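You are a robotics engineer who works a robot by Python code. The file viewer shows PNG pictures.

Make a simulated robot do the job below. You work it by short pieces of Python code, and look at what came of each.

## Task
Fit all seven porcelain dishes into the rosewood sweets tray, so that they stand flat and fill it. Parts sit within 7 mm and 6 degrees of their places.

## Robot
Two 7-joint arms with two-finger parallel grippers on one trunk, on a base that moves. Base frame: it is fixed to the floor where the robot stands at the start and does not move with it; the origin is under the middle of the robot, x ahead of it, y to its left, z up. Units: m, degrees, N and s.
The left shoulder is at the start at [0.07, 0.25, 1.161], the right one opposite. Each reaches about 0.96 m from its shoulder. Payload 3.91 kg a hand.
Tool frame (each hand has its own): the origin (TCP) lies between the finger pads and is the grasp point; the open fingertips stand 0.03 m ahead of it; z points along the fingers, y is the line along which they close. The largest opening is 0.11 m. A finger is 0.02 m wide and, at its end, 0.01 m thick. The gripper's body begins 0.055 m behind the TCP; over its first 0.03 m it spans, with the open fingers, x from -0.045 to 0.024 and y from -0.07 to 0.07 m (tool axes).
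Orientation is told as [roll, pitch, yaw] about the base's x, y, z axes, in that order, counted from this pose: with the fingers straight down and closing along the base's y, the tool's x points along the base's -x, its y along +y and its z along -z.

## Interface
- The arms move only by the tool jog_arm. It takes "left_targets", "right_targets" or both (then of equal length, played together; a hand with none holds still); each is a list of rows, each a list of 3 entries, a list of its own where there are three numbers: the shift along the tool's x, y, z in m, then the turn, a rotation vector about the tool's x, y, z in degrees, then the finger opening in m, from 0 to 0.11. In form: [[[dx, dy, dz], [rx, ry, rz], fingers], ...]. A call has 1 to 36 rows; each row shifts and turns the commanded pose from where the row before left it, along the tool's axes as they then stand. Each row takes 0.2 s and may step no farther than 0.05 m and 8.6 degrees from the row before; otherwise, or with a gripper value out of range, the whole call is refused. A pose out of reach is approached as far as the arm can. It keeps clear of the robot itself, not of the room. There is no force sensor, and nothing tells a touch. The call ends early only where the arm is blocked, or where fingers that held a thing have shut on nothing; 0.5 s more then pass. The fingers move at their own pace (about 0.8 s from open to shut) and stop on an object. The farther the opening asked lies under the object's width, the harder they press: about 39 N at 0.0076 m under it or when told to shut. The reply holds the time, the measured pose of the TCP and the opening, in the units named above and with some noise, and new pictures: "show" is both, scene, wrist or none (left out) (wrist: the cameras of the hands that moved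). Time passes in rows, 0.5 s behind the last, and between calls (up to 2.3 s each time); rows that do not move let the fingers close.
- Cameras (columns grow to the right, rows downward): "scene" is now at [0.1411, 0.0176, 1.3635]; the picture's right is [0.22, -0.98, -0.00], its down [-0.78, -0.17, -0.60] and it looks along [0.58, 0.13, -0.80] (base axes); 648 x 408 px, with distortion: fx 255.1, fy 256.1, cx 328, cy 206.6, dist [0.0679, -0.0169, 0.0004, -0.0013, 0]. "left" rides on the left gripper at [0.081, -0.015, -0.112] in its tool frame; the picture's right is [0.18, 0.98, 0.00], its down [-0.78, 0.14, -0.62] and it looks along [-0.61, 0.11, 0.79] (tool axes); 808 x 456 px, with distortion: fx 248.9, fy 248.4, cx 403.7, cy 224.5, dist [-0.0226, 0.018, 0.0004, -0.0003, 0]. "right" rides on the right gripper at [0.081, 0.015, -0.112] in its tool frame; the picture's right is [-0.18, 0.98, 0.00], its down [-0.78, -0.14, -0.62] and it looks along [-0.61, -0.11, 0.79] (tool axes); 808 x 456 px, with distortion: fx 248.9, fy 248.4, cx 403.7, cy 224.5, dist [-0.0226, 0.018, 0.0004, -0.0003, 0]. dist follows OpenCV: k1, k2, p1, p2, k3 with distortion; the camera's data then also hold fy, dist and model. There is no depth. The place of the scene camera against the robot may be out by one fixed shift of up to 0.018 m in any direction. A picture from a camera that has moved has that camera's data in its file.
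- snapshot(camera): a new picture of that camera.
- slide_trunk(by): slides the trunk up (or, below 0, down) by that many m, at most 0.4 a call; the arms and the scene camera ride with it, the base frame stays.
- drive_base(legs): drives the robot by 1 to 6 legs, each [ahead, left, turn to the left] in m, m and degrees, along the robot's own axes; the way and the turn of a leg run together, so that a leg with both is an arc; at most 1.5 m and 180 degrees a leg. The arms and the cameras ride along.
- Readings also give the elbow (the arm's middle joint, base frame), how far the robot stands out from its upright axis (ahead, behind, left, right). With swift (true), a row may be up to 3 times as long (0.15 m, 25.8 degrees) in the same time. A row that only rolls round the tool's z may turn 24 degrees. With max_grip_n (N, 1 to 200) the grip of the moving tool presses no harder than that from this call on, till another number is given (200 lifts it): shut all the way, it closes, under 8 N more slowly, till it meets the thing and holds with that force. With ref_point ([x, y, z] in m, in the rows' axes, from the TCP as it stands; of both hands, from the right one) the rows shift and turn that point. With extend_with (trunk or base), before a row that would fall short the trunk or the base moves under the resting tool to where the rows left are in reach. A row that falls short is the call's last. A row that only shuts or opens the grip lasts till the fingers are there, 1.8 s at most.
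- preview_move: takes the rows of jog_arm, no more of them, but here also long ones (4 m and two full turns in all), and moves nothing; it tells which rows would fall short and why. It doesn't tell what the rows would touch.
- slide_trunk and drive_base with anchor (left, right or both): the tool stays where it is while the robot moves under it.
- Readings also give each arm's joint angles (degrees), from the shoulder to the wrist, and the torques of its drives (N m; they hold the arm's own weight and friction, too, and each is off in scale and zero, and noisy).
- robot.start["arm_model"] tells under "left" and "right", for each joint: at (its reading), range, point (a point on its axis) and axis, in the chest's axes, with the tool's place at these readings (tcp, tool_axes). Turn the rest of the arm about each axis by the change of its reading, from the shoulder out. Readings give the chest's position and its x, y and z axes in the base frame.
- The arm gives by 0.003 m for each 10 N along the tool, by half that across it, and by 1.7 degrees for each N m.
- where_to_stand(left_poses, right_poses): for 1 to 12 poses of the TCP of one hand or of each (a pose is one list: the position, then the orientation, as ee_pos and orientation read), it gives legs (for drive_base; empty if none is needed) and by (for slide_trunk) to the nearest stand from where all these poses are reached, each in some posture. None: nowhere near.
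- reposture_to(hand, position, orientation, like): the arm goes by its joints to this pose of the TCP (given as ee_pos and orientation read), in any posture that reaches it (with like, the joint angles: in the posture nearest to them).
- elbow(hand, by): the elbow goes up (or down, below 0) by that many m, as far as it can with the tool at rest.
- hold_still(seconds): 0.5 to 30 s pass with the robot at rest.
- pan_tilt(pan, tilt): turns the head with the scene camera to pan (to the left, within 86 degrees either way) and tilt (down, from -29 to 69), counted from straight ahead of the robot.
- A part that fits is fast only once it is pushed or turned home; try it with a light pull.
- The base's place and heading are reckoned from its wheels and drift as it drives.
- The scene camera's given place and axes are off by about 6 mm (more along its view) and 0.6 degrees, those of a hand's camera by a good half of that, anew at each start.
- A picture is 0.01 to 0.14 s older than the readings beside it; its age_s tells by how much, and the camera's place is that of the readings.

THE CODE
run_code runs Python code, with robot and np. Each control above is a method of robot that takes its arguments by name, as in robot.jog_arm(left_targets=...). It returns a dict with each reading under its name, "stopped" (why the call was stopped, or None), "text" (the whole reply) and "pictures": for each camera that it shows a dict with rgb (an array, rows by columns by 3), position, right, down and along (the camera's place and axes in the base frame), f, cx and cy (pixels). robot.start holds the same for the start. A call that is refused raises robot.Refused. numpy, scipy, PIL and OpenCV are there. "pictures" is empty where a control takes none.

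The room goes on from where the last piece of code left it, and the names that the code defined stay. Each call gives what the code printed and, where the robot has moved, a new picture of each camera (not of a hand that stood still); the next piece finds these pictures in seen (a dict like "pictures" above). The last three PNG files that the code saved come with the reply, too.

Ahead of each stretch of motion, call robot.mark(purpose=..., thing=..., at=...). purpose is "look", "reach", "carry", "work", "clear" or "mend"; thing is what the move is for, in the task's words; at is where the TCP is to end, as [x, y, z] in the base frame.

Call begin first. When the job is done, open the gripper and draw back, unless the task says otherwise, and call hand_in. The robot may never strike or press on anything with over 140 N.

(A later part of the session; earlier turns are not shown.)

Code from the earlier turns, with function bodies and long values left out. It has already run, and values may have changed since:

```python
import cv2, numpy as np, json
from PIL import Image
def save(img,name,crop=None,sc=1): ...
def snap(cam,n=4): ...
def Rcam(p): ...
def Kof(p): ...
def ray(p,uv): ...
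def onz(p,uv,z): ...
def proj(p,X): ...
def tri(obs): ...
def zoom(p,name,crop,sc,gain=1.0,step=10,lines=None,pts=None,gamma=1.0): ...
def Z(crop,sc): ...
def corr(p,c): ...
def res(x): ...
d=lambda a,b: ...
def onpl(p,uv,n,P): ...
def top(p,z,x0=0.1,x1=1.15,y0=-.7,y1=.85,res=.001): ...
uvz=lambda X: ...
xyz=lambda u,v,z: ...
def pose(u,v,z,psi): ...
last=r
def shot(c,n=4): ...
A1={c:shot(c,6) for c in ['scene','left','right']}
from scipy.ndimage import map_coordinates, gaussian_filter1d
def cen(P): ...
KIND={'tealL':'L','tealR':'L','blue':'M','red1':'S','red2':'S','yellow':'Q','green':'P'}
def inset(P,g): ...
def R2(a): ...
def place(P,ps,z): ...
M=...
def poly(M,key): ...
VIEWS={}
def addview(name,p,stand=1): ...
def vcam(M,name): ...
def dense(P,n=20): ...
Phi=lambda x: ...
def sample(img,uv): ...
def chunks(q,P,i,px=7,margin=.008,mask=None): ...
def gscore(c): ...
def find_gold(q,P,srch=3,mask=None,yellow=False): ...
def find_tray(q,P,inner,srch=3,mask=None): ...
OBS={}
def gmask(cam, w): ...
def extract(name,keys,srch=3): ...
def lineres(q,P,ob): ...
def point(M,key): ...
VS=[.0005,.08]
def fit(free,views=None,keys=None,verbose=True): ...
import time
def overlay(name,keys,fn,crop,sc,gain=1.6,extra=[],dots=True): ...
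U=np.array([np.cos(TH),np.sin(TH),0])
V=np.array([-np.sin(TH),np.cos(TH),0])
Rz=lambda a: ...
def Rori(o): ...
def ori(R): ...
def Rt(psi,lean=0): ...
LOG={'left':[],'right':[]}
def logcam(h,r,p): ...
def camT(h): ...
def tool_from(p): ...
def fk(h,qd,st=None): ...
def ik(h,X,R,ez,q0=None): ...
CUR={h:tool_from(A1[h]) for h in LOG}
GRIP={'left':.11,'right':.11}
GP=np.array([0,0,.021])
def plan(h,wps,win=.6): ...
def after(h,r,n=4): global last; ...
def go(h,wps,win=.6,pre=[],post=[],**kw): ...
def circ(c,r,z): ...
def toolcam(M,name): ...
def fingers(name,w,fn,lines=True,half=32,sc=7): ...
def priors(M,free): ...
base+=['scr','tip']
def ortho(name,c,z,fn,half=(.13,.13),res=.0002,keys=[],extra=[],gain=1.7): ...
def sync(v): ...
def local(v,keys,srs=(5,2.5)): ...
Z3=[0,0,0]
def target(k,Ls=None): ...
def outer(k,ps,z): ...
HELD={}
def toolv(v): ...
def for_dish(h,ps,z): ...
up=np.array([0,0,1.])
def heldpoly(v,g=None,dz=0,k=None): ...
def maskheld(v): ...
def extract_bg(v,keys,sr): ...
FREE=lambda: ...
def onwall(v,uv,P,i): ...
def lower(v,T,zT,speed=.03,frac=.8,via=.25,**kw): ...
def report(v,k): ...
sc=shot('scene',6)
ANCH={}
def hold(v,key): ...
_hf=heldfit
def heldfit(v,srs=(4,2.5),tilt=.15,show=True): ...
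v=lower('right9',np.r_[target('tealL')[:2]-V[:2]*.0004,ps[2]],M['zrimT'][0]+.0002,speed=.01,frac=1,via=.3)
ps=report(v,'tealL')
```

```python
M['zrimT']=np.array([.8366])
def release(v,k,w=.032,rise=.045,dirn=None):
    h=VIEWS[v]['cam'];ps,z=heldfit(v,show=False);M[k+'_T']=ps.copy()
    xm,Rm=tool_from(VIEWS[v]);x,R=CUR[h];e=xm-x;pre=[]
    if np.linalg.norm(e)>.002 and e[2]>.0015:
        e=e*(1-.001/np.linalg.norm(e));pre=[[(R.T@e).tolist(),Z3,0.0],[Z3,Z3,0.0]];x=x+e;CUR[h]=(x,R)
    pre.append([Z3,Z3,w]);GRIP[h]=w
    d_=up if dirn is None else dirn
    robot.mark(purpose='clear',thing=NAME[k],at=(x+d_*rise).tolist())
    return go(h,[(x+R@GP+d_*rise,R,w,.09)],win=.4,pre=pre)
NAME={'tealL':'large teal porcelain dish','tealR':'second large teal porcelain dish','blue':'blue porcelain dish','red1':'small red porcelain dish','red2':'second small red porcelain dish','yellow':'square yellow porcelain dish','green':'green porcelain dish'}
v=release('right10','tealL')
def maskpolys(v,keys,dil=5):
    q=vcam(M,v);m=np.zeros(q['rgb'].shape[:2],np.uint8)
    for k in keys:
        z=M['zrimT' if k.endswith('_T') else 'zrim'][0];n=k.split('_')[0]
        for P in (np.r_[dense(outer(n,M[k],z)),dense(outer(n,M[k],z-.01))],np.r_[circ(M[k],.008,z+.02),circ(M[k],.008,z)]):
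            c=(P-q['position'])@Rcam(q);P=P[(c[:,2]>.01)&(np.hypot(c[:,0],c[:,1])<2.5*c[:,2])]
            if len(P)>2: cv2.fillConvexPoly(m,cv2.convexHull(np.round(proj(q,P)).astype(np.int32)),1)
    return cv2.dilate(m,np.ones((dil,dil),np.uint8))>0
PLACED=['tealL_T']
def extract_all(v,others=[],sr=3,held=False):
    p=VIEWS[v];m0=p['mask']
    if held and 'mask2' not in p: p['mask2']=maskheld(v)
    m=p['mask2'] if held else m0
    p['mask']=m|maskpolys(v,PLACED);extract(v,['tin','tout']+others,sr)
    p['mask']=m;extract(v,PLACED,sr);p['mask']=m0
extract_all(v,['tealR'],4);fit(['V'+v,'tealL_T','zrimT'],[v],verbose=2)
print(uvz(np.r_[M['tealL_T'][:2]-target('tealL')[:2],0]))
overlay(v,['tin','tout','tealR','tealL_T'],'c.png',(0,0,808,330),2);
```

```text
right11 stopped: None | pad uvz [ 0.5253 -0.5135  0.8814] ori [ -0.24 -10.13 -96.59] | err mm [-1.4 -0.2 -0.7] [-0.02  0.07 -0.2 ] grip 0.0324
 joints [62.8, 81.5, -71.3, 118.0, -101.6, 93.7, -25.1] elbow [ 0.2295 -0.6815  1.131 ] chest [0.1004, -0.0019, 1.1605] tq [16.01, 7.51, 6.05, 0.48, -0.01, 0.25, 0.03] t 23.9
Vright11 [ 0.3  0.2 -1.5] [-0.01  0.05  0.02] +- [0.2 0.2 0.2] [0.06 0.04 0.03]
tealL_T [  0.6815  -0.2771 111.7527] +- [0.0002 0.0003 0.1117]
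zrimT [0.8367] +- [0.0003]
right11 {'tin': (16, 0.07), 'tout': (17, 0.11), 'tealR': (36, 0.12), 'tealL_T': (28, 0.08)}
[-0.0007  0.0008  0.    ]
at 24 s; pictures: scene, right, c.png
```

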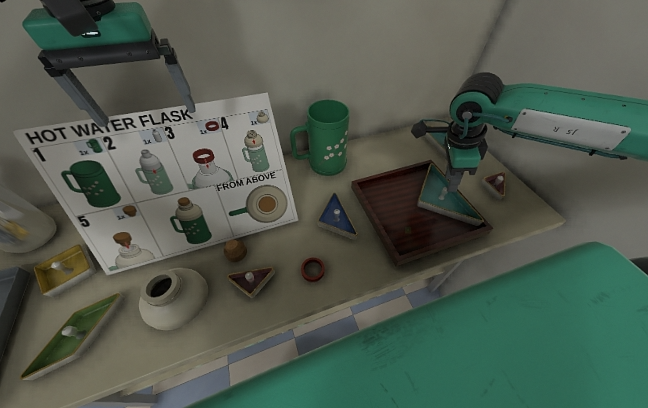

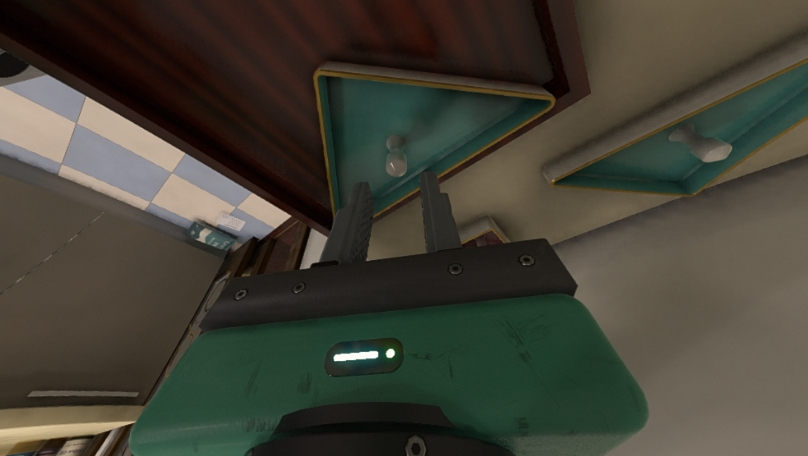

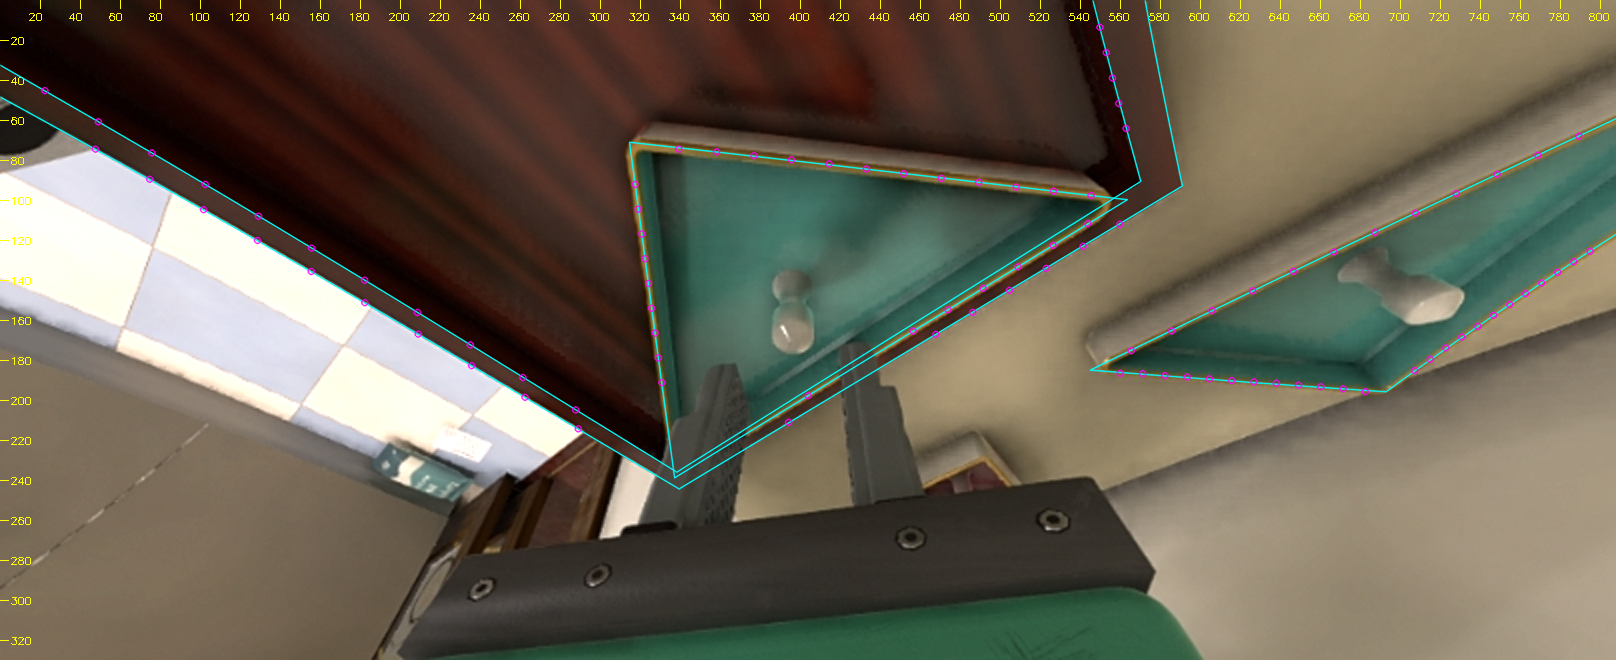

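```python
def track(v):
    x,R=toolv(v);return ((x-VIEWS[v]['cmd'][0])*1000).round(1)
print([(vv,track(vv)) for vv in ['right5','right6','right7','right11']])
NOW='tealR';zr=M['zrim'][0];Rg=Rt(-65);K=np.r_[M['tealR'][:2]+[.0005,.0005],zr+.002]
x,R=CUR['right'];c0=x+R@GP
robot.mark(purpose='reach',thing=NAME[NOW],at=(K-Rg@GP).tolist())
v=go('right',[(K+up*.06,Rg,.036,.2),(K,Rg,.036,.07)],post=[[Z3,Z3,0.0]])
def gripped(v,k):
    M[k+'_G']=M[k].copy();local(v,[k+'_G']);OBS.pop((v,k+'_G'));hold(v,k+'_G');heldfit(v)
gripped(v,NOW)
overlay(v,['tout','tealL_T'],'a.png',(0,0,808,330),2,extra=[heldpoly(v)]);
```

```text
[('right5', array([-0.3, -0.3,  0.2])), ('right6', array([-1.1, -0.7,  0.2])), ('right7', array([-0.3, -0.9, -0.3])), ('right11', array([-0.8,  0.6,  0.5]))]
right12 stopped: None | pad uvz [ 0.7186 -0.6695  0.8241] ori [ -0.19  -0.12 -42.95] | err mm [-0.7 -0.2  0.5] [-0.22  0.04 -0.05] grip 0.0144
 joints [67.4, 62.0, -72.3, 60.9, -98.1, 82.7, -117.1] elbow [ 0.3497 -0.6317  1.0882] chest [0.1002, -0.0018, 1.1594] tq [27.81, 7.43, 5.39, 1.67, 0.07, -0.13, 0.07] t 27.3
tealR_G [  0.9174  -0.351  -68.2137] 27 [ 9  6 12] rms 0.32
held [-0.0005 -0.0009  0.0235]
held change mm/deg [ 0.33  0.6  -1.13 -0.    0.16 -0.02] [ 9  6 12] rms 0.14 | dish [ 0.9176 -0.3503  0.8228] yaw -68.2 tilt uv [ 0.07 -0.15]
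at 27 s; pictures: scene, right, a.png
```

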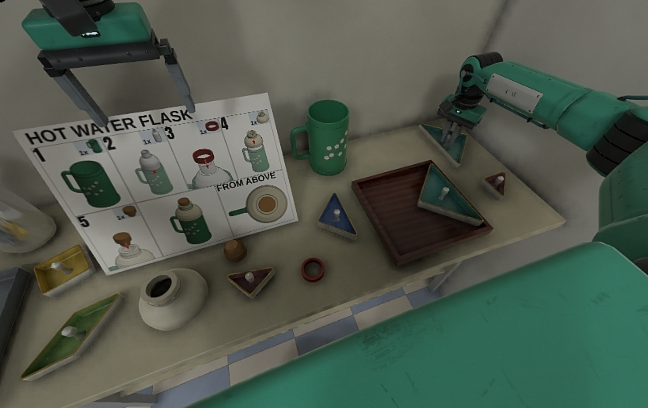

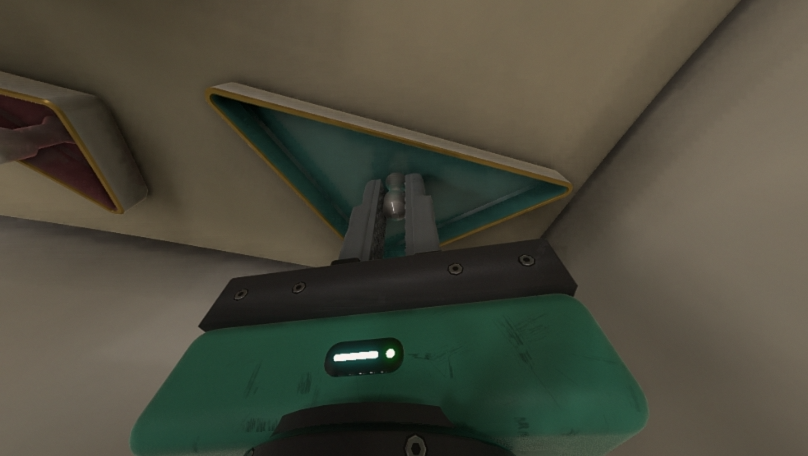

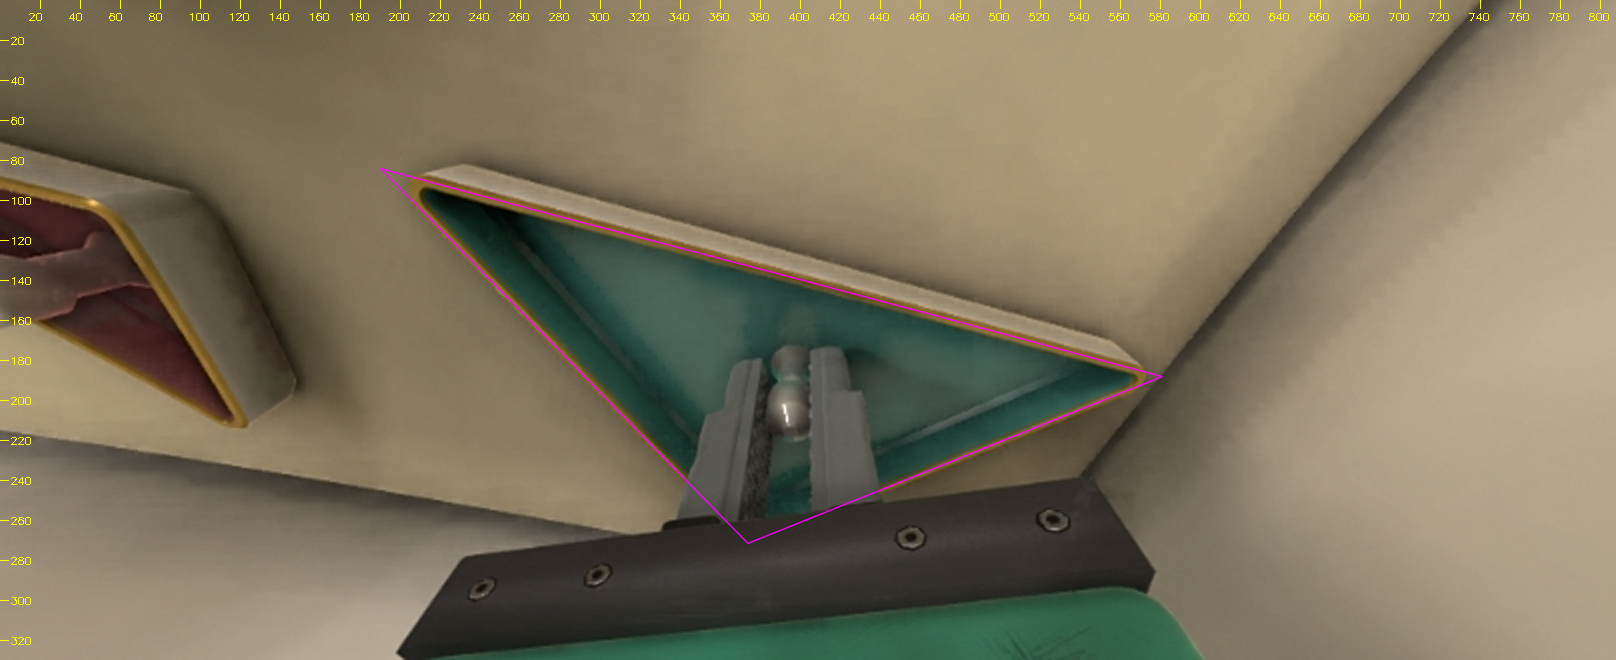

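```python
extract('right12',['red1'],4)
x,R=CUR['right'];c0=x+R@GP;T=target(NOW);zT=M['zrimT'][0]
Xh,Rh=for_dish('right',T,zT+.027);Xh=Xh-U*.002+V*.004
Xf,Rf=for_dish('right',T,zT)
robot.mark(purpose='carry',thing=NAME[NOW],at=(Xf-Rf@GP).tolist())
v=go('right',[(c0+up*.012,R,0,.035),(c0+up*.05,R,0,.07),(Xh+up*.012,Rh,0,.14),(Xh,Rh,0,.05)])
heldfit(v,show=False);extract_all(v,['red1'],4,held=True);fit(['V'+v],[v],verbose=2)
ps=report(v,NOW)
overlay(v,['tin','tout']+PLACED,'a.png',(0,0,808,330),2,extra=[heldpoly(v)]);
```

```text
right13 stopped: None | pad uvz [ 0.6047 -0.4323  0.8669] ori [  -0.33   -0.53 -132.88] | err mm [0.5 0.5 1.8] [-0.08  0.27 -0.13] grip 0.0144
 joints [64.2, 68.9, -71.1, 110.5, -100.1, 88.4, 15.3] elbow [ 0.3089 -0.6542  1.0954] chest [0.1, -0.0015, 1.1592] tq [23.08, 7.3, 7.2, 1.95, 0.05, -0.03, 0.0] t 31.6
Vright13 [ 0.1 -0.3  0.1] [ 0.03 -0.01 -0.02] +- [0.4 0.4 0.4] [0.07 0.06 0.07]
right13 {'tin': (6, 0.14), 'tout': (5, 0.08), 'red1': (9, 0.05)}
held change mm/deg [ 0.14  1.06 -1.35 -0.03  0.15  0.03] [ 9  5 12] rms 0.35 | dish [ 0.723  -0.1733  0.8654] yaw -158.16 tilt uv [ 0.26 -0.03]
off target uv mm [-1.2  3.8  0. ] deg -0.16 z-zrimT 0.0287
at 32 s; pictures: scene, right, a.png
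```

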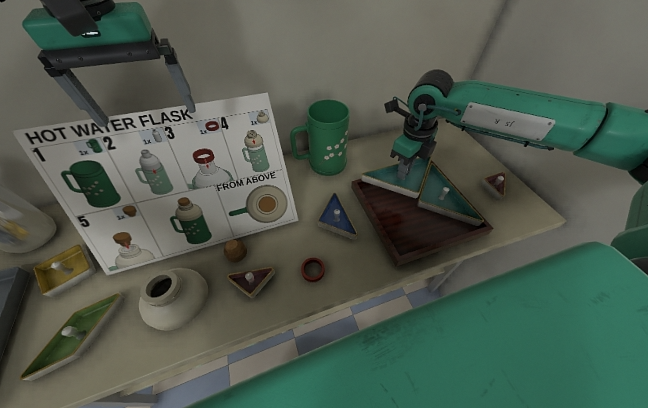

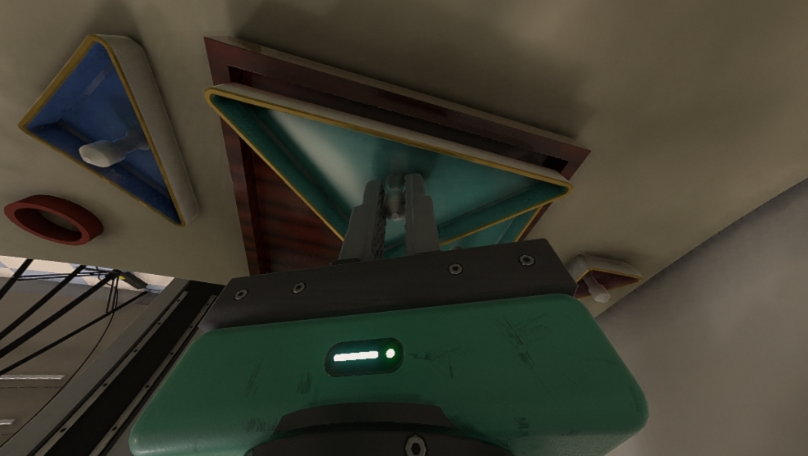

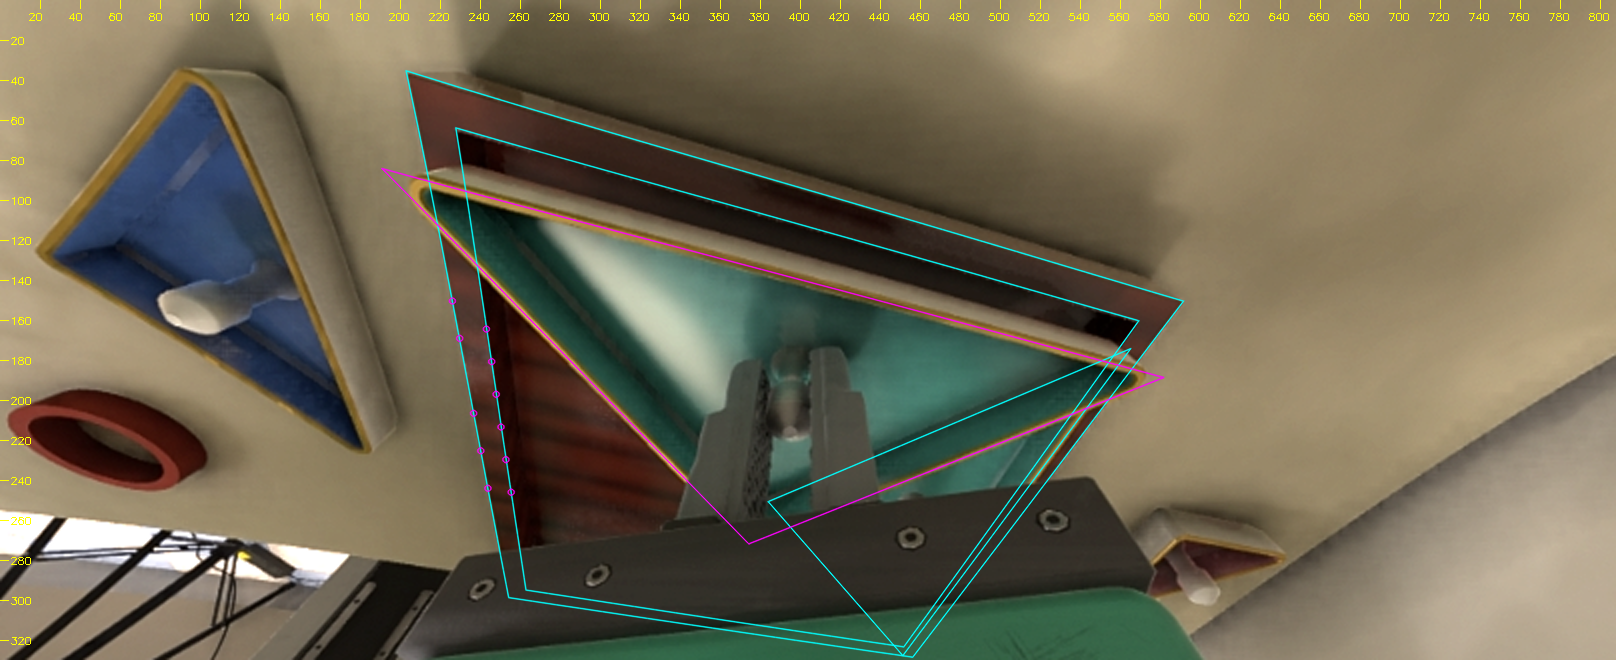

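```python
extract_all('right13',['red1','blue'],4)
q=vcam(M,'right13')
FREE=lambda:base+['L','g','zrim','zrimT','tealL_B']+list(KIND)+PLACED+['V'+v for v in VIEWS]
for k in list(OBS):
    if k[0] in('right9','right10'): OBS.pop(k)
VS[:]=[.0008,.08]
t0=time.time();fit(FREE(),verbose=1);print(time.time()-t0)
fit(['Vright13'],['right13'],verbose=2)
gripped('right12','tealR');ps=report('right13',NOW)
a=overlay('right13',['tin','tout'],None,(195,25,275,105),9,2.5);b=overlay('right13',['tin','tout'],None,(525,125,605,205),9,2.5)
Image.fromarray(np.hstack([a,b])).save('a.png')
def gaps(k,ps):
    P=outer(k,ps,0)[:,:2];out={}
    def rounded(kk,p_,r=.004): return inset(outer(kk,p_,0)[:,:2],r)
    Pi=rounded(k,ps);loc=(Pi-M['tray'][:2])@R2(M['tray'][2]);hh=M['tin'][0]/2-.004
    for n,g in zip(['far','near','left','right'],[hh-loc[:,0].max(),hh+loc[:,0].min(),hh-loc[:,1].max(),hh+loc[:,1].min()]):
        if g<.012: out[n]=round(float(g)*1000,1)
    def sep(P,Q):
        D=np.roll(P,-1,0)-P;N=np.c_[D[:,1],-D[:,0]];N/=np.linalg.norm(N,axis=1)[:,None];return max(((Q-p_)@n).min() for p_,n in zip(P,N))
    for kk in PLACED:
        if kk[:-2]==k: continue
        Q=rounded(kk[:-2],M[kk]);g=max(sep(Pi,Q),sep(Q,Pi))-.008
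        if g<.012: out[kk]=round(float(g)*1000,1)
    return out
print(gaps('tealL',M['tealL_T']),gaps(NOW,ps),gaps(NOW,target(NOW)))
```

```text
drift [-0.0019 -0.0014  0.5127] +- [0.0009 0.0013 0.0885]
Cleft [-1.3  0.9  5.9] [ 0.04 -0.15  0.06] +- [0.2 0.4 0.6] [0.1  0.07 0.07]
Cright [ 5.  0. -3.] [-0.09 -0.06  0.05] +- [0.2 0.4 0.6] [0.05 0.06 0.06]
tray [ 0.653  -0.2055 21.9539] +- [0.0003 0.0004 0.0851]
ztray [0.8272] +- [0.0008]
tin [0.2343] +- [0.0004]
tout [0.2556] +- [0.0004]
zknob [0.8372] +- [0.0009]
scr [ 0.023   0.0251  0.0458 -0.0633] +- [0.0004 0.0002 0.0004 0.0007]
tip [0.0098 0.0007 0.03  ] +- [0.0001 0.0002 0.0006]
L [0.2365] +- [0.0012]
g [0.0032] +- [0.0002]
zrim [0.8218] +- [0.0008]
zrimT [0.8369] +- [0.0009]
tealL_B [   0.9045   -0.1669 -152.5382] +- [0.0006 0.0004 0.178 ]
tealL [   0.9125   -0.1654 -152.6992] +- [0.0005 0.0004 0.1384]
tealR [  0.9176  -0.3505 -68.2222] +- [0.0005 0.0005 0.1047]
blue [  0.6103   0.0008 112.9036] +- [0.0004 0.0004 0.1256]
red1 [ 0.739  -0.4401 67.8945] +- [0.0005 0.0006 0.2787]
red2 [   0.4403    0.1818 -167.6245] +- [0.0007 0.0009 0.3673]
yellow [ 0.4565  0.5749 44.9092] +- [0.0011 0.0015 0.906 ]
green [  0.335    0.4737 -12.9985] +- [0.001  0.0011 0.4196]
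tealL_T [  0.681   -0.2771 111.7091] +- [0.0004 0.0005 0.1344]
16.159998178482056
Vright13 [-0.1 -0.1  0.4] [ 0.04 -0.01 -0.01] +- [0.2 0.3 0.2] [0.06 0.04 0.03]
right13 {'tin': (7, 0.19), 'tout': (10, 0.04), 'red1': (9, 0.06), 'blue': (36, 0.19), 'tealL_T': (1, 0.13)}
tealR_G [  0.9183  -0.3498 -68.2336] 27 [ 9  6 12] rms 0.18
held [-0.0003 -0.0004  0.0226]
held change mm/deg [ 0.22  0.3  -0.57  0.    0.2   0.01] [ 9  6 12] rms 0.14 | dish [ 0.9183 -0.3494  0.8224] yaw -68.24 tilt uv [ 0.09 -0.18]
held change mm/deg [ 0.1   0.65 -0.82 -0.02  0.17  0.06] [ 9  5 12] rms 0.36 | dish [ 0.7227 -0.1733  0.8656] yaw -158.24 tilt uv [ 0.25 -0.06]
off target uv mm [-1.   3.8  0. ] deg -0.2 z-zrimT 0.0287
{'far': 9.6, 'near': 7.8, 'right': 2.1} {'far': 2.3, 'left': 4.9, 'tealL_T': 3.7} {'far': 1.7, 'left': 8.6, 'right': 8.6, 'tealL_T': 1.6}
at 32 s; pictures: a.png
```

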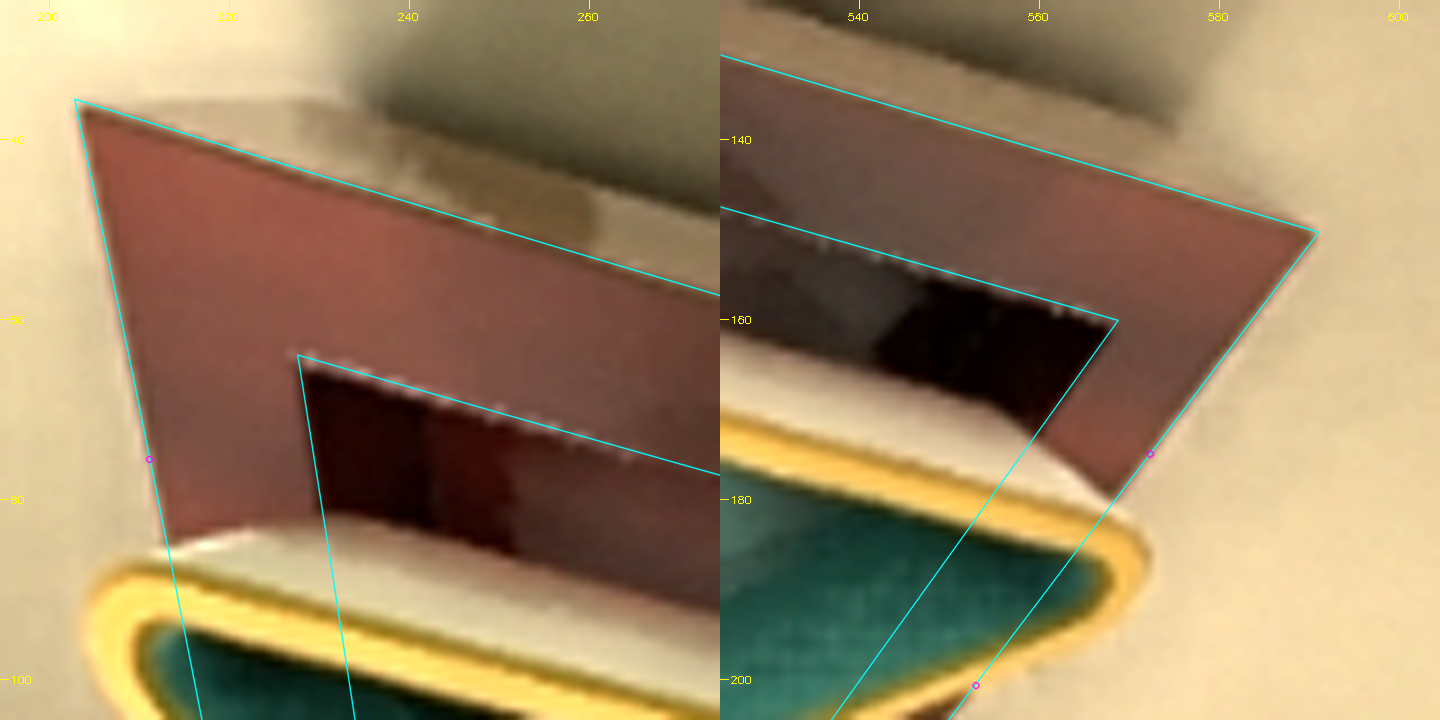

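```python
zT=M['zrimT'][0]
v=lower('right13',target(NOW)+np.r_[U[:2]*.0002,0],zT+.0005,frac=.15,via=.4,speed=.035)
heldfit(v,show=False);extract_all(v,['red1','blue'],4,held=True);fit(['V'+v],[v],verbose=2)
ps=report(v,NOW);print(gaps(NOW,ps))
overlay(v,['tin','tout']+PLACED,'a.png',(0,0,808,330),2,extra=[heldpoly(v)]);
```

```text
correct uv mm [ 1.2 -3.8  0. ] deg 0.2 dz -0.0282
right14 stopped: None | pad uvz [ 0.6048 -0.4348  0.839 ] ori [  -0.29   -0.24 -132.28] | err mm [-1.1  1.2  2. ] [0.1  0.04 0.28] grip 0.0144
 joints [63.1, 68.9, -74.0, 109.2, -101.9, 84.4, 14.0] elbow [ 0.3047 -0.6547  1.0935] chest [0.0993, -0.0025, 1.1596] tq [20.43, 7.15, 5.75, 1.2, -0.02, -0.02, -0.08] t 33.3
Vright14 [1.4 0.3 0.5] [0.07 0.   0.09] +- [0.3 0.3 0.3] [0.06 0.05 0.04]
right14 {'tin': (8, 0.3), 'tout': (9, 0.08), 'red1': (9, 0.14), 'blue': (24, 0.32), 'tealL_T': (1, 0.26)}
held change mm/deg [-0.3   2.07 -2.39 -0.03 -0.12 -0.06] [ 9  5 12] rms 0.33 | dish [ 0.7253 -0.1782  0.8393] yaw -157.59 tilt uv [0.18 0.05]
off target uv mm [-0.5 -1.7  0. ] deg 0.46 z-zrimT 0.0024
{'far': 1.4, 'left': 10.1, 'right': 7.2, 'tealL_T': -0.4}
at 33 s; pictures: scene, right, a.png
```

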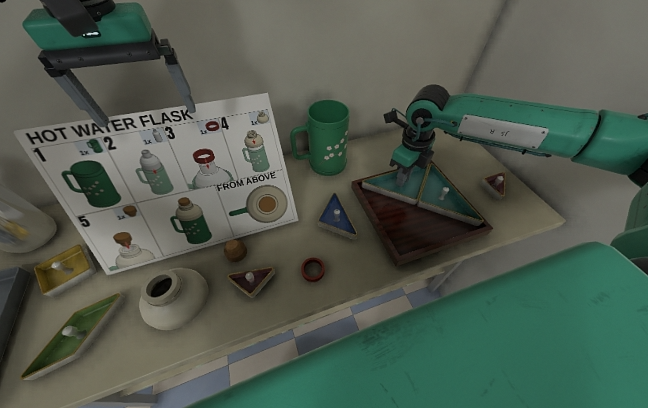

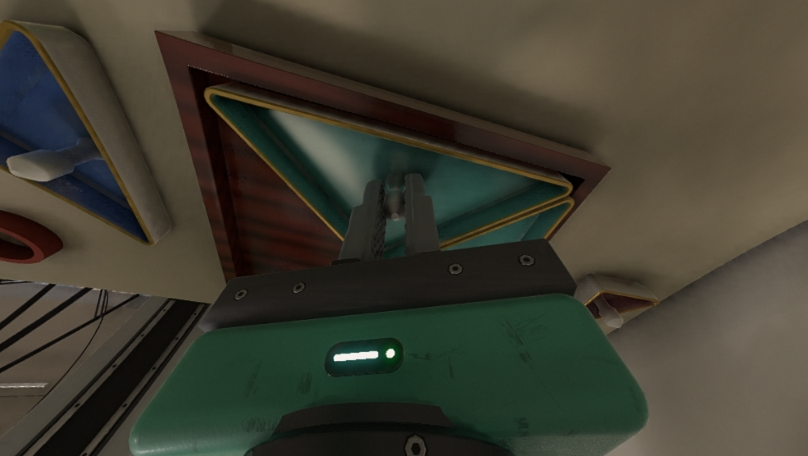

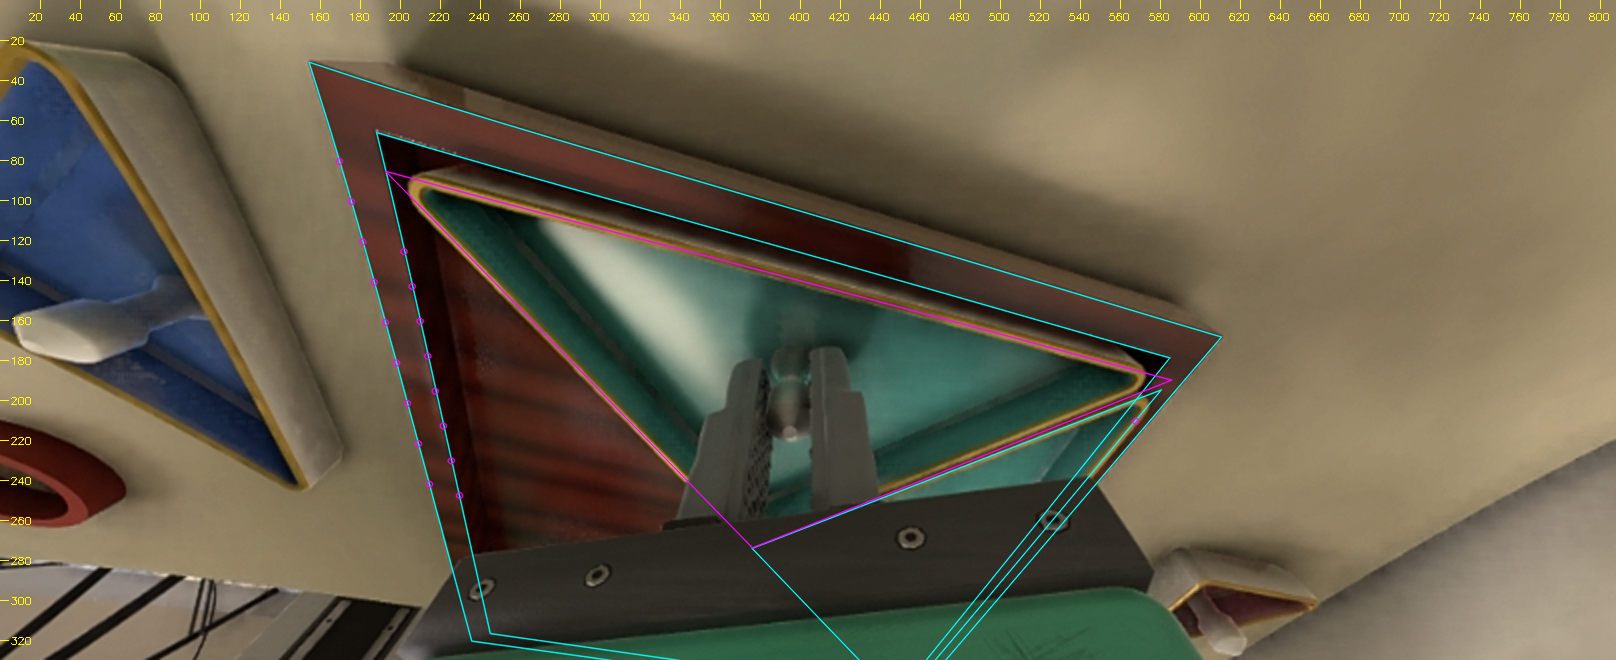

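```python
def gripped(v,k):
    M[k+'_G']=M[k].copy();local(v,[k+'_G']);OBS.pop((v,k+'_G'));hold(v,k+'_G');ps,z=heldfit(v);h=VIEWS[v]['cam'];ANCH[h]=HELD[h];ZB[0]=z-M['zrim'][0]
ZB=[0.]
def heldfit(v,srs=(2,1.5),tilt=.15,show=True):
    h=VIEWS[v]['cam'];HELD[h]=ANCH[h];return _hf(v,srs,tilt,show)
gripped('right12','tealR');ps=report('right14',NOW);print(gaps(NOW,ps))
a=ortho('right14',M['tray'][:2]+xyz(.085,-.085,0)[:2],zT,None,(.05,.04),.0001,gain=2.2)
b=ortho('right14',M['tray'][:2]+xyz(.085,-.085,0)[:2],zT,None,(.05,.04),.0001,['tealL_T'],[heldpoly('right14')],gain=2.2)
Image.fromarray(np.hstack([a,b])).save('a.png')
```

```text
tealR_G [  0.9183  -0.3498 -68.2336] 27 [ 9  6 12] rms 0.18
held [-0.0003 -0.0005  0.0227]
held change mm/deg [ 0.22  0.3  -0.57  0.    0.2   0.01] [ 9  6 12] rms 0.14 | dish [ 0.9183 -0.3494  0.8224] yaw -68.24 tilt uv [ 0.09 -0.18]
held change mm/deg [-0.65  0.07  0.5   0.   -0.19 -0.01] [9 0 6] rms 0.11 | dish [ 0.7239 -0.1771  0.837 ] yaw -157.64 tilt uv [ 0.08 -0.04]
off target uv mm [-1.4 -0.2  0. ] deg 0.4 z-zrimT 0.0001
{'far': 2.3, 'left': 8.6, 'right': 8.7, 'tealL_T': 0.1}
at 33 s; pictures: a.png
```

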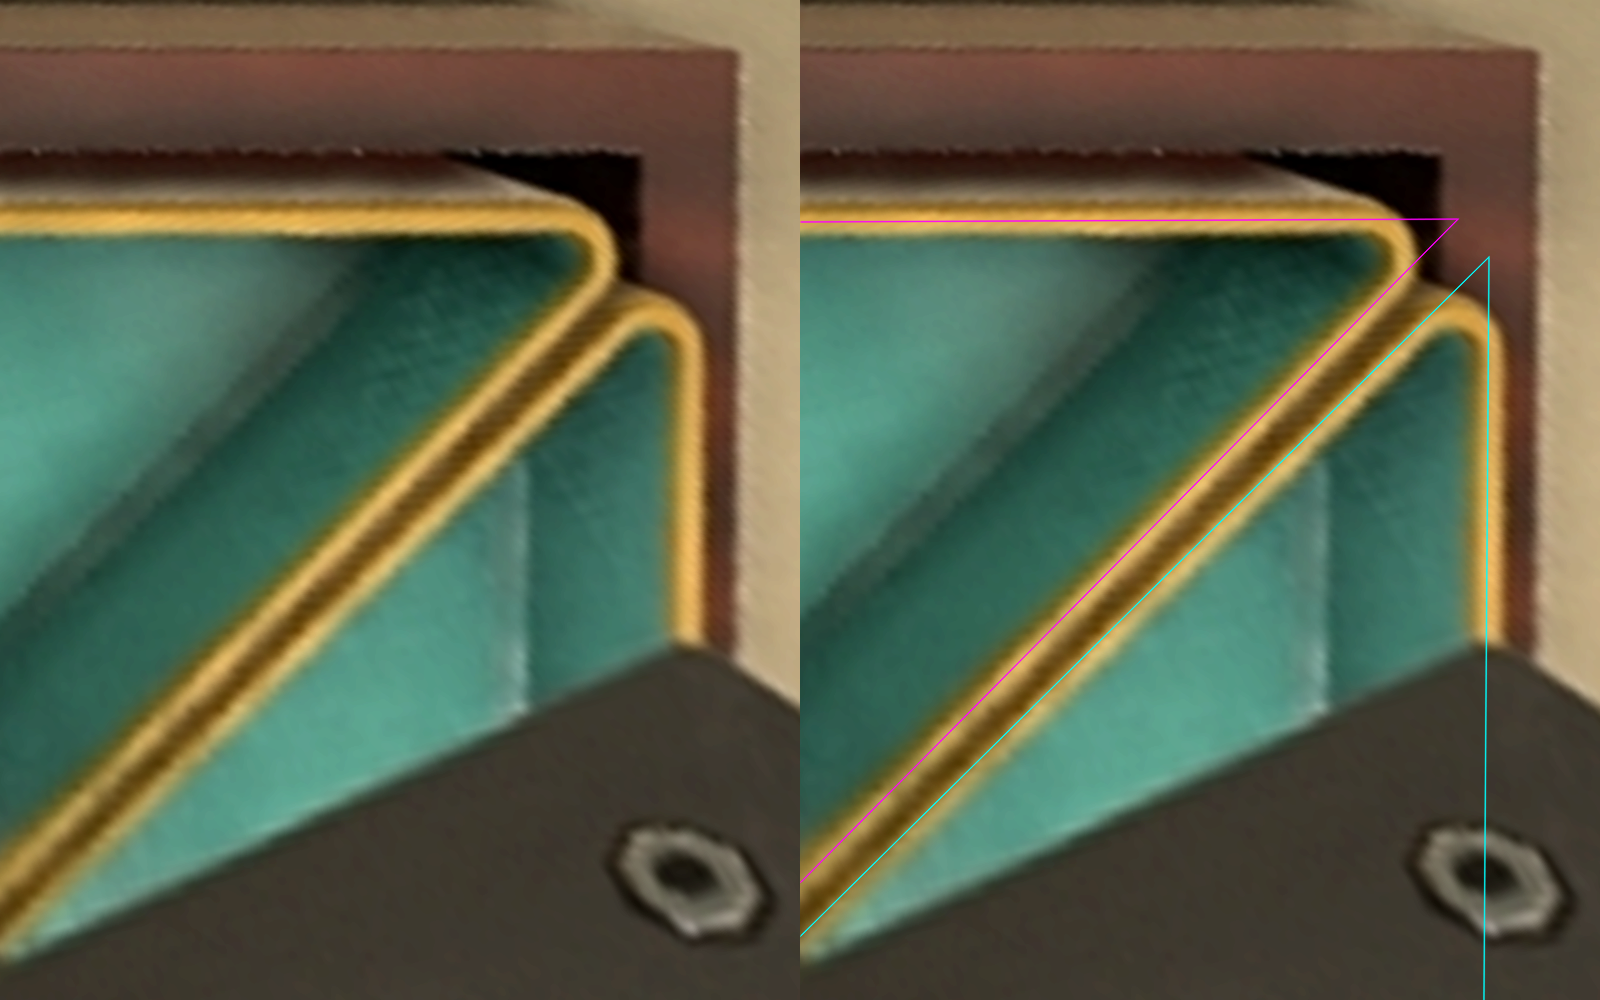

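```python
def release(v,k,w=.032,rise=.045,dirn=None,nudge=None,dyaw=0):
    h=VIEWS[v]['cam'];ps,z=heldfit(v,show=False);M[k+'_T']=ps.copy()
    x,R=CUR[h];pre=[]
    if nudge is not None:
        pre=[[(R.T@nudge).tolist(),(R.T@up*dyaw).tolist(),0.0],[Z3,Z3,0.0]];x=x+nudge;R=Rz(dyaw)@R;CUR[h]=(x,R);M[k+'_T']+=np.r_[nudge[:2],dyaw]
    pre.append([Z3,Z3,w]);GRIP[h]=w
    d_=up if dirn is None else dirn
    robot.mark(purpose='clear',thing=NAME[k],at=(x+d_*rise).tolist())
    PLACED.append(k+'_T')
    return go(h,[(x+R@GP+d_*rise,R,w,.09)],win=.4,pre=pre)
v=release('right14','tealR',nudge=U*.001+V*.0003+up*.0006,dyaw=-.3)
_fg=find_gold
def find_inner(q,P,srch=3,mask=None,col='teal'):
    out=[];nz=np.cross(P[1]-P[0],P[2]-P[1]);nz/=np.linalg.norm(nz)
    for i in range(len(P)):
        for u,nn,k,X,nin in chunks(q,P,i,mask=mask,margin=.011):
            kz=(proj(q,X+nz*.001)[0]-u[6])@nn*1000;hw=RB[0]*np.hypot(k,kz)
            t=np.arange(-srch-3,srch+3.01,.25)+hw;pr=sample(q['rgb'],u[:,None,:]+t[None,:,None]*nn).mean(0)
            f={'teal':pr[:,0]-pr[:,2],'blue':pr[:,0]-pr[:,2],'gree':pr[:,0]-pr[:,1],'red1':pr[:,1]-pr[:,2],'red2':pr[:,1]-pr[:,2]}[col]
            dg=-gaussian_filter1d(f,2,order=1)*4;dg[np.abs(t-hw)>srch]=-99;j=np.argmax(dg)
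            if dg[j]<5 or dg[j-1]<-90 or dg[j+1]<-90: continue
            out.append((i,u[6]+nn*(t[j]+.125*(dg[j-1]-dg[j+1])/(dg[j-1]-2*dg[j]+dg[j+1])-hw)))
    return out
RB=[.0014]
def asob(q,o): uv=np.array([a[1] for a in o]);d_=np.atleast_2d(ray(q,uv))@Rcam(q);return (np.array([a[0] for a in o]),uv,d_/d_[:,2:])
for vv,k in [('right2','tealL'),('right2','tealR'),('right4','tealL_B'),('right11','tealL_T'),('right12','tealR_G'),('right13','blue'),('right12','red1'),('right13','red1'),('right1','blue')]:
    q=vcam(M,vv);P=poly(M,k);s_=''
    for o in (_fg(q,P,3,q['mask']),find_inner(q,P,3,q['mask'],k[:4])):
        ob=asob(q,o);e=lineres(q,P,ob);s_+=str([round(float(np.median(e[ob[0]==i])),2) for i in range(3)])+'  '
    print(vv,k,s_)
overlay(v,['tin','tout']+PLACED,'a.png',(0,0,808,330),2);
```

```text
right15 stopped: None | pad uvz [ 0.6041 -0.4364  0.8811] ori [  -0.33   -0.27 -132.68] | err mm [-2.  -1.1 -1.4] [0.11 0.09 0.18] grip 0.0323
 joints [66.2, 69.9, -71.4, 110.9, -98.8, 89.2, 14.4] elbow [ 0.3034 -0.6559  1.1025] chest [0.0997, -0.0026, 1.1595] tq [22.38, 5.46, 6.6, 1.02, 0.1, 0.09, -0.04] t 35.3
right2 tealL [0.06, -0.0, 0.06]  [0.26, -0.47, 0.04]  
right2 tealR [0.0, -0.17, -0.06]  [0.29, -0.23, 0.09]  
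right4 tealL_B [0.04, 0.07, 0.11]  [-0.04, -0.39, 0.03]  
right11 tealL_T [0.04, 0.02, 0.06]  [0.0, -0.14, -0.12]  
right12 tealR_G [0.27, 0.38, 0.16]  [-0.62, 0.55, 0.21]  
right13 blue [-0.03, 0.1, 0.23]  [-0.02, 0.62, 0.27]  
right12 red1 [-0.07, -0.12, -0.03]  [1.12, 0.27, 1.03]  
right13 red1 [0.05, nan, -0.01]  [-0.05, nan, -0.0]  
right1 blue [0.22, 0.36, 0.14]  [-0.16, -0.07, -0.26]
at 35 s; pictures: scene, right, a.png
```

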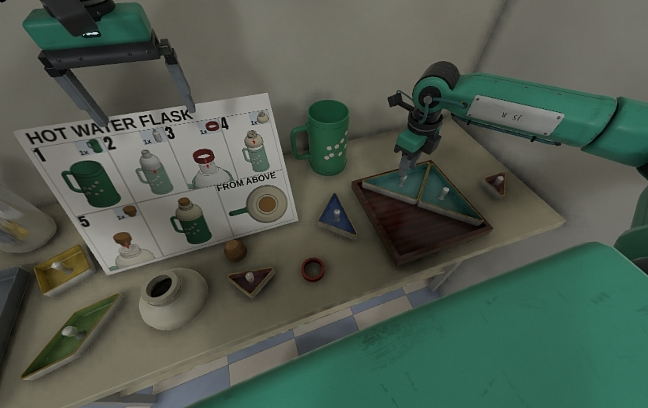

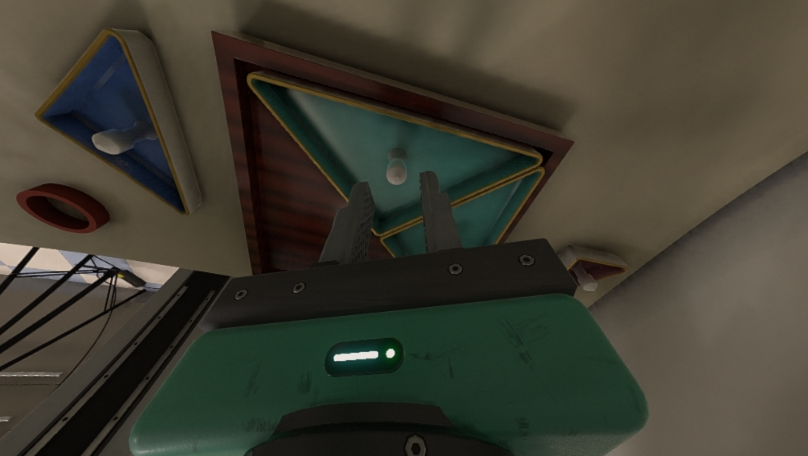

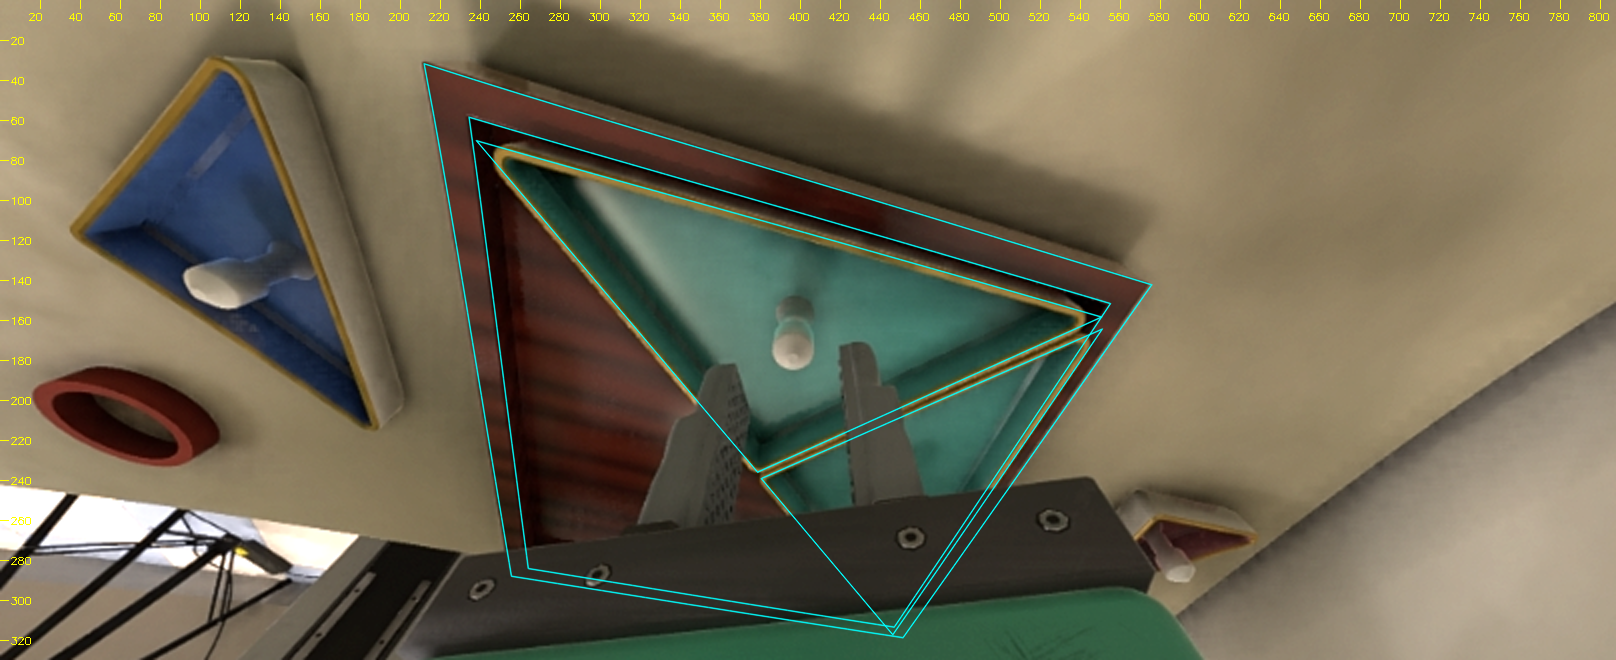

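```python
def extract(name,keys,srch=3):
    q=vcam(M,name);mask=q.get('mask')
    for k in keys:
        P=poly(M,k)
        if k in('tin','tout'): o=find_tray(q,P,k=='tin',srch,mask)
        elif k.endswith('_T') and k[0]!='y': o=find_inner(q,P,srch,mask,k[:4])
        else: o=_fg(q,P,srch,mask,k[0]=='y')
        if o: OBS[name,k]=asob(q,o)
        else: OBS.pop((name,k),None)
def status():
    for k in PLACED:
        n=k[:-2];T=target(n);print(k,'off uv mm',(uvz(np.r_[M[k][:2]-T[:2],0])[:2]*1000).round(1),'deg',round((M[k][2]-T[2]+45)%90-45,2),gaps(n,M[k]))
extract_all('right15',['blue','red1'],3);fit(['Vright15','tealR_T'],['right15'],verbose=2);status()
NOW='red1';zr=M['zrim'][0];Rg=Rt(M['red1'][2]-22.1-180);K=np.r_[M['red1'][:2]+[.0007,.0002],zr+.011]
print(uvz(K),ik('right',K-Rg@GP,Rg,1.1), uvz(onz(vcam(M,'right12'),[(50,220),(250,256)],.8)))
robot.mark(purpose='reach',thing=NAME[NOW],at=(K-Rg@GP).tolist())
v=go('right',[(K+up*.058,Rg,.028,.2),(K,Rg,.028,.07)],post=[[Z3,Z3,0.0]])
extract_all(v,[],3);fit(['V'+v],[v],verbose=2)
gripped(v,NOW)
overlay(v,['tout']+PLACED,'a.png',(200,0,610,280),4,extra=[heldpoly(v)]);
```

```text
Vright15 [ 0.8  0.5 -0.2] [ 0.05  0.05 -0.03] +- [0.3 0.3 0.2] [0.06 0.05 0.03]
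tealR_T [   0.7244   -0.1772 -158.0052] +- [0.0002 0.0002 0.0974]
right15 {'tin': (10, 0.21), 'tout': (15, 0.13), 'blue': (24, 0.09), 'red1': (7, 0.25), 'tealL_T': (12, 0.07), 'tealR_T': (28, 0.06)}
tealL_T off uv mm [-0.8  0.9] deg -0.24 {'far': 9.6, 'near': 7.8, 'right': 2.1, 'tealR_T': 0.5}
tealR_T off uv mm [-1.  -0.4] deg 0.04 {'far': 2.6, 'left': 9.1, 'right': 8.2, 'tealL_T': 0.5}
[ 0.5199 -0.6859  0.8328] (array([-23.,  81.,  14.,  95., -99.,  82., -43.]), array([ 0.154, -0.685,  1.1  ]), np.float64(0.0)) [[ 0.4666 -0.7726  0.8   ]
 [ 0.6094 -0.7775  0.8   ]]
right16 stopped: None | pad uvz [ 0.5199 -0.6847  0.8326] ori [  -0.19   -0.15 -112.01] | err mm [-0.3  1.2 -0.1] [-0.07  0.24  0.09] grip 0.0136
 joints [55.1, 92.2, -73.3, 96.0, -90.7, 71.8, -41.8] elbow [ 0.1626 -0.6858  1.163 ] chest [0.1002, -0.0036, 1.1596] tq [13.13, 11.95, 6.46, 0.15, 0.03, 0.0, -0.01] t 38.7
Vright16 [ 0.   0.2 -0.1] [-0.03 -0.03  0.01] +- [0.6 0.3 0.6] [0.07 0.07 0.07]
right16 {'tin': (6, 0.15), 'tout': (9, 0.11), 'tealL_T': (24, 0.04)}
red1_G [ 0.739  -0.4389 67.6262] 21 [11  8  2] rms 0.39
held [-0.     -0.0001  0.0321]
held change mm/deg [ 1.05  0.41 -3.19 -0.    0.01 -0.15] [10  9  2] rms 0.12 | dish [ 0.7398 -0.4381  0.825 ] yaw 67.77 tilt uv [-0.01 -0.01]
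at 39 s; pictures: scene, right, a.png
```

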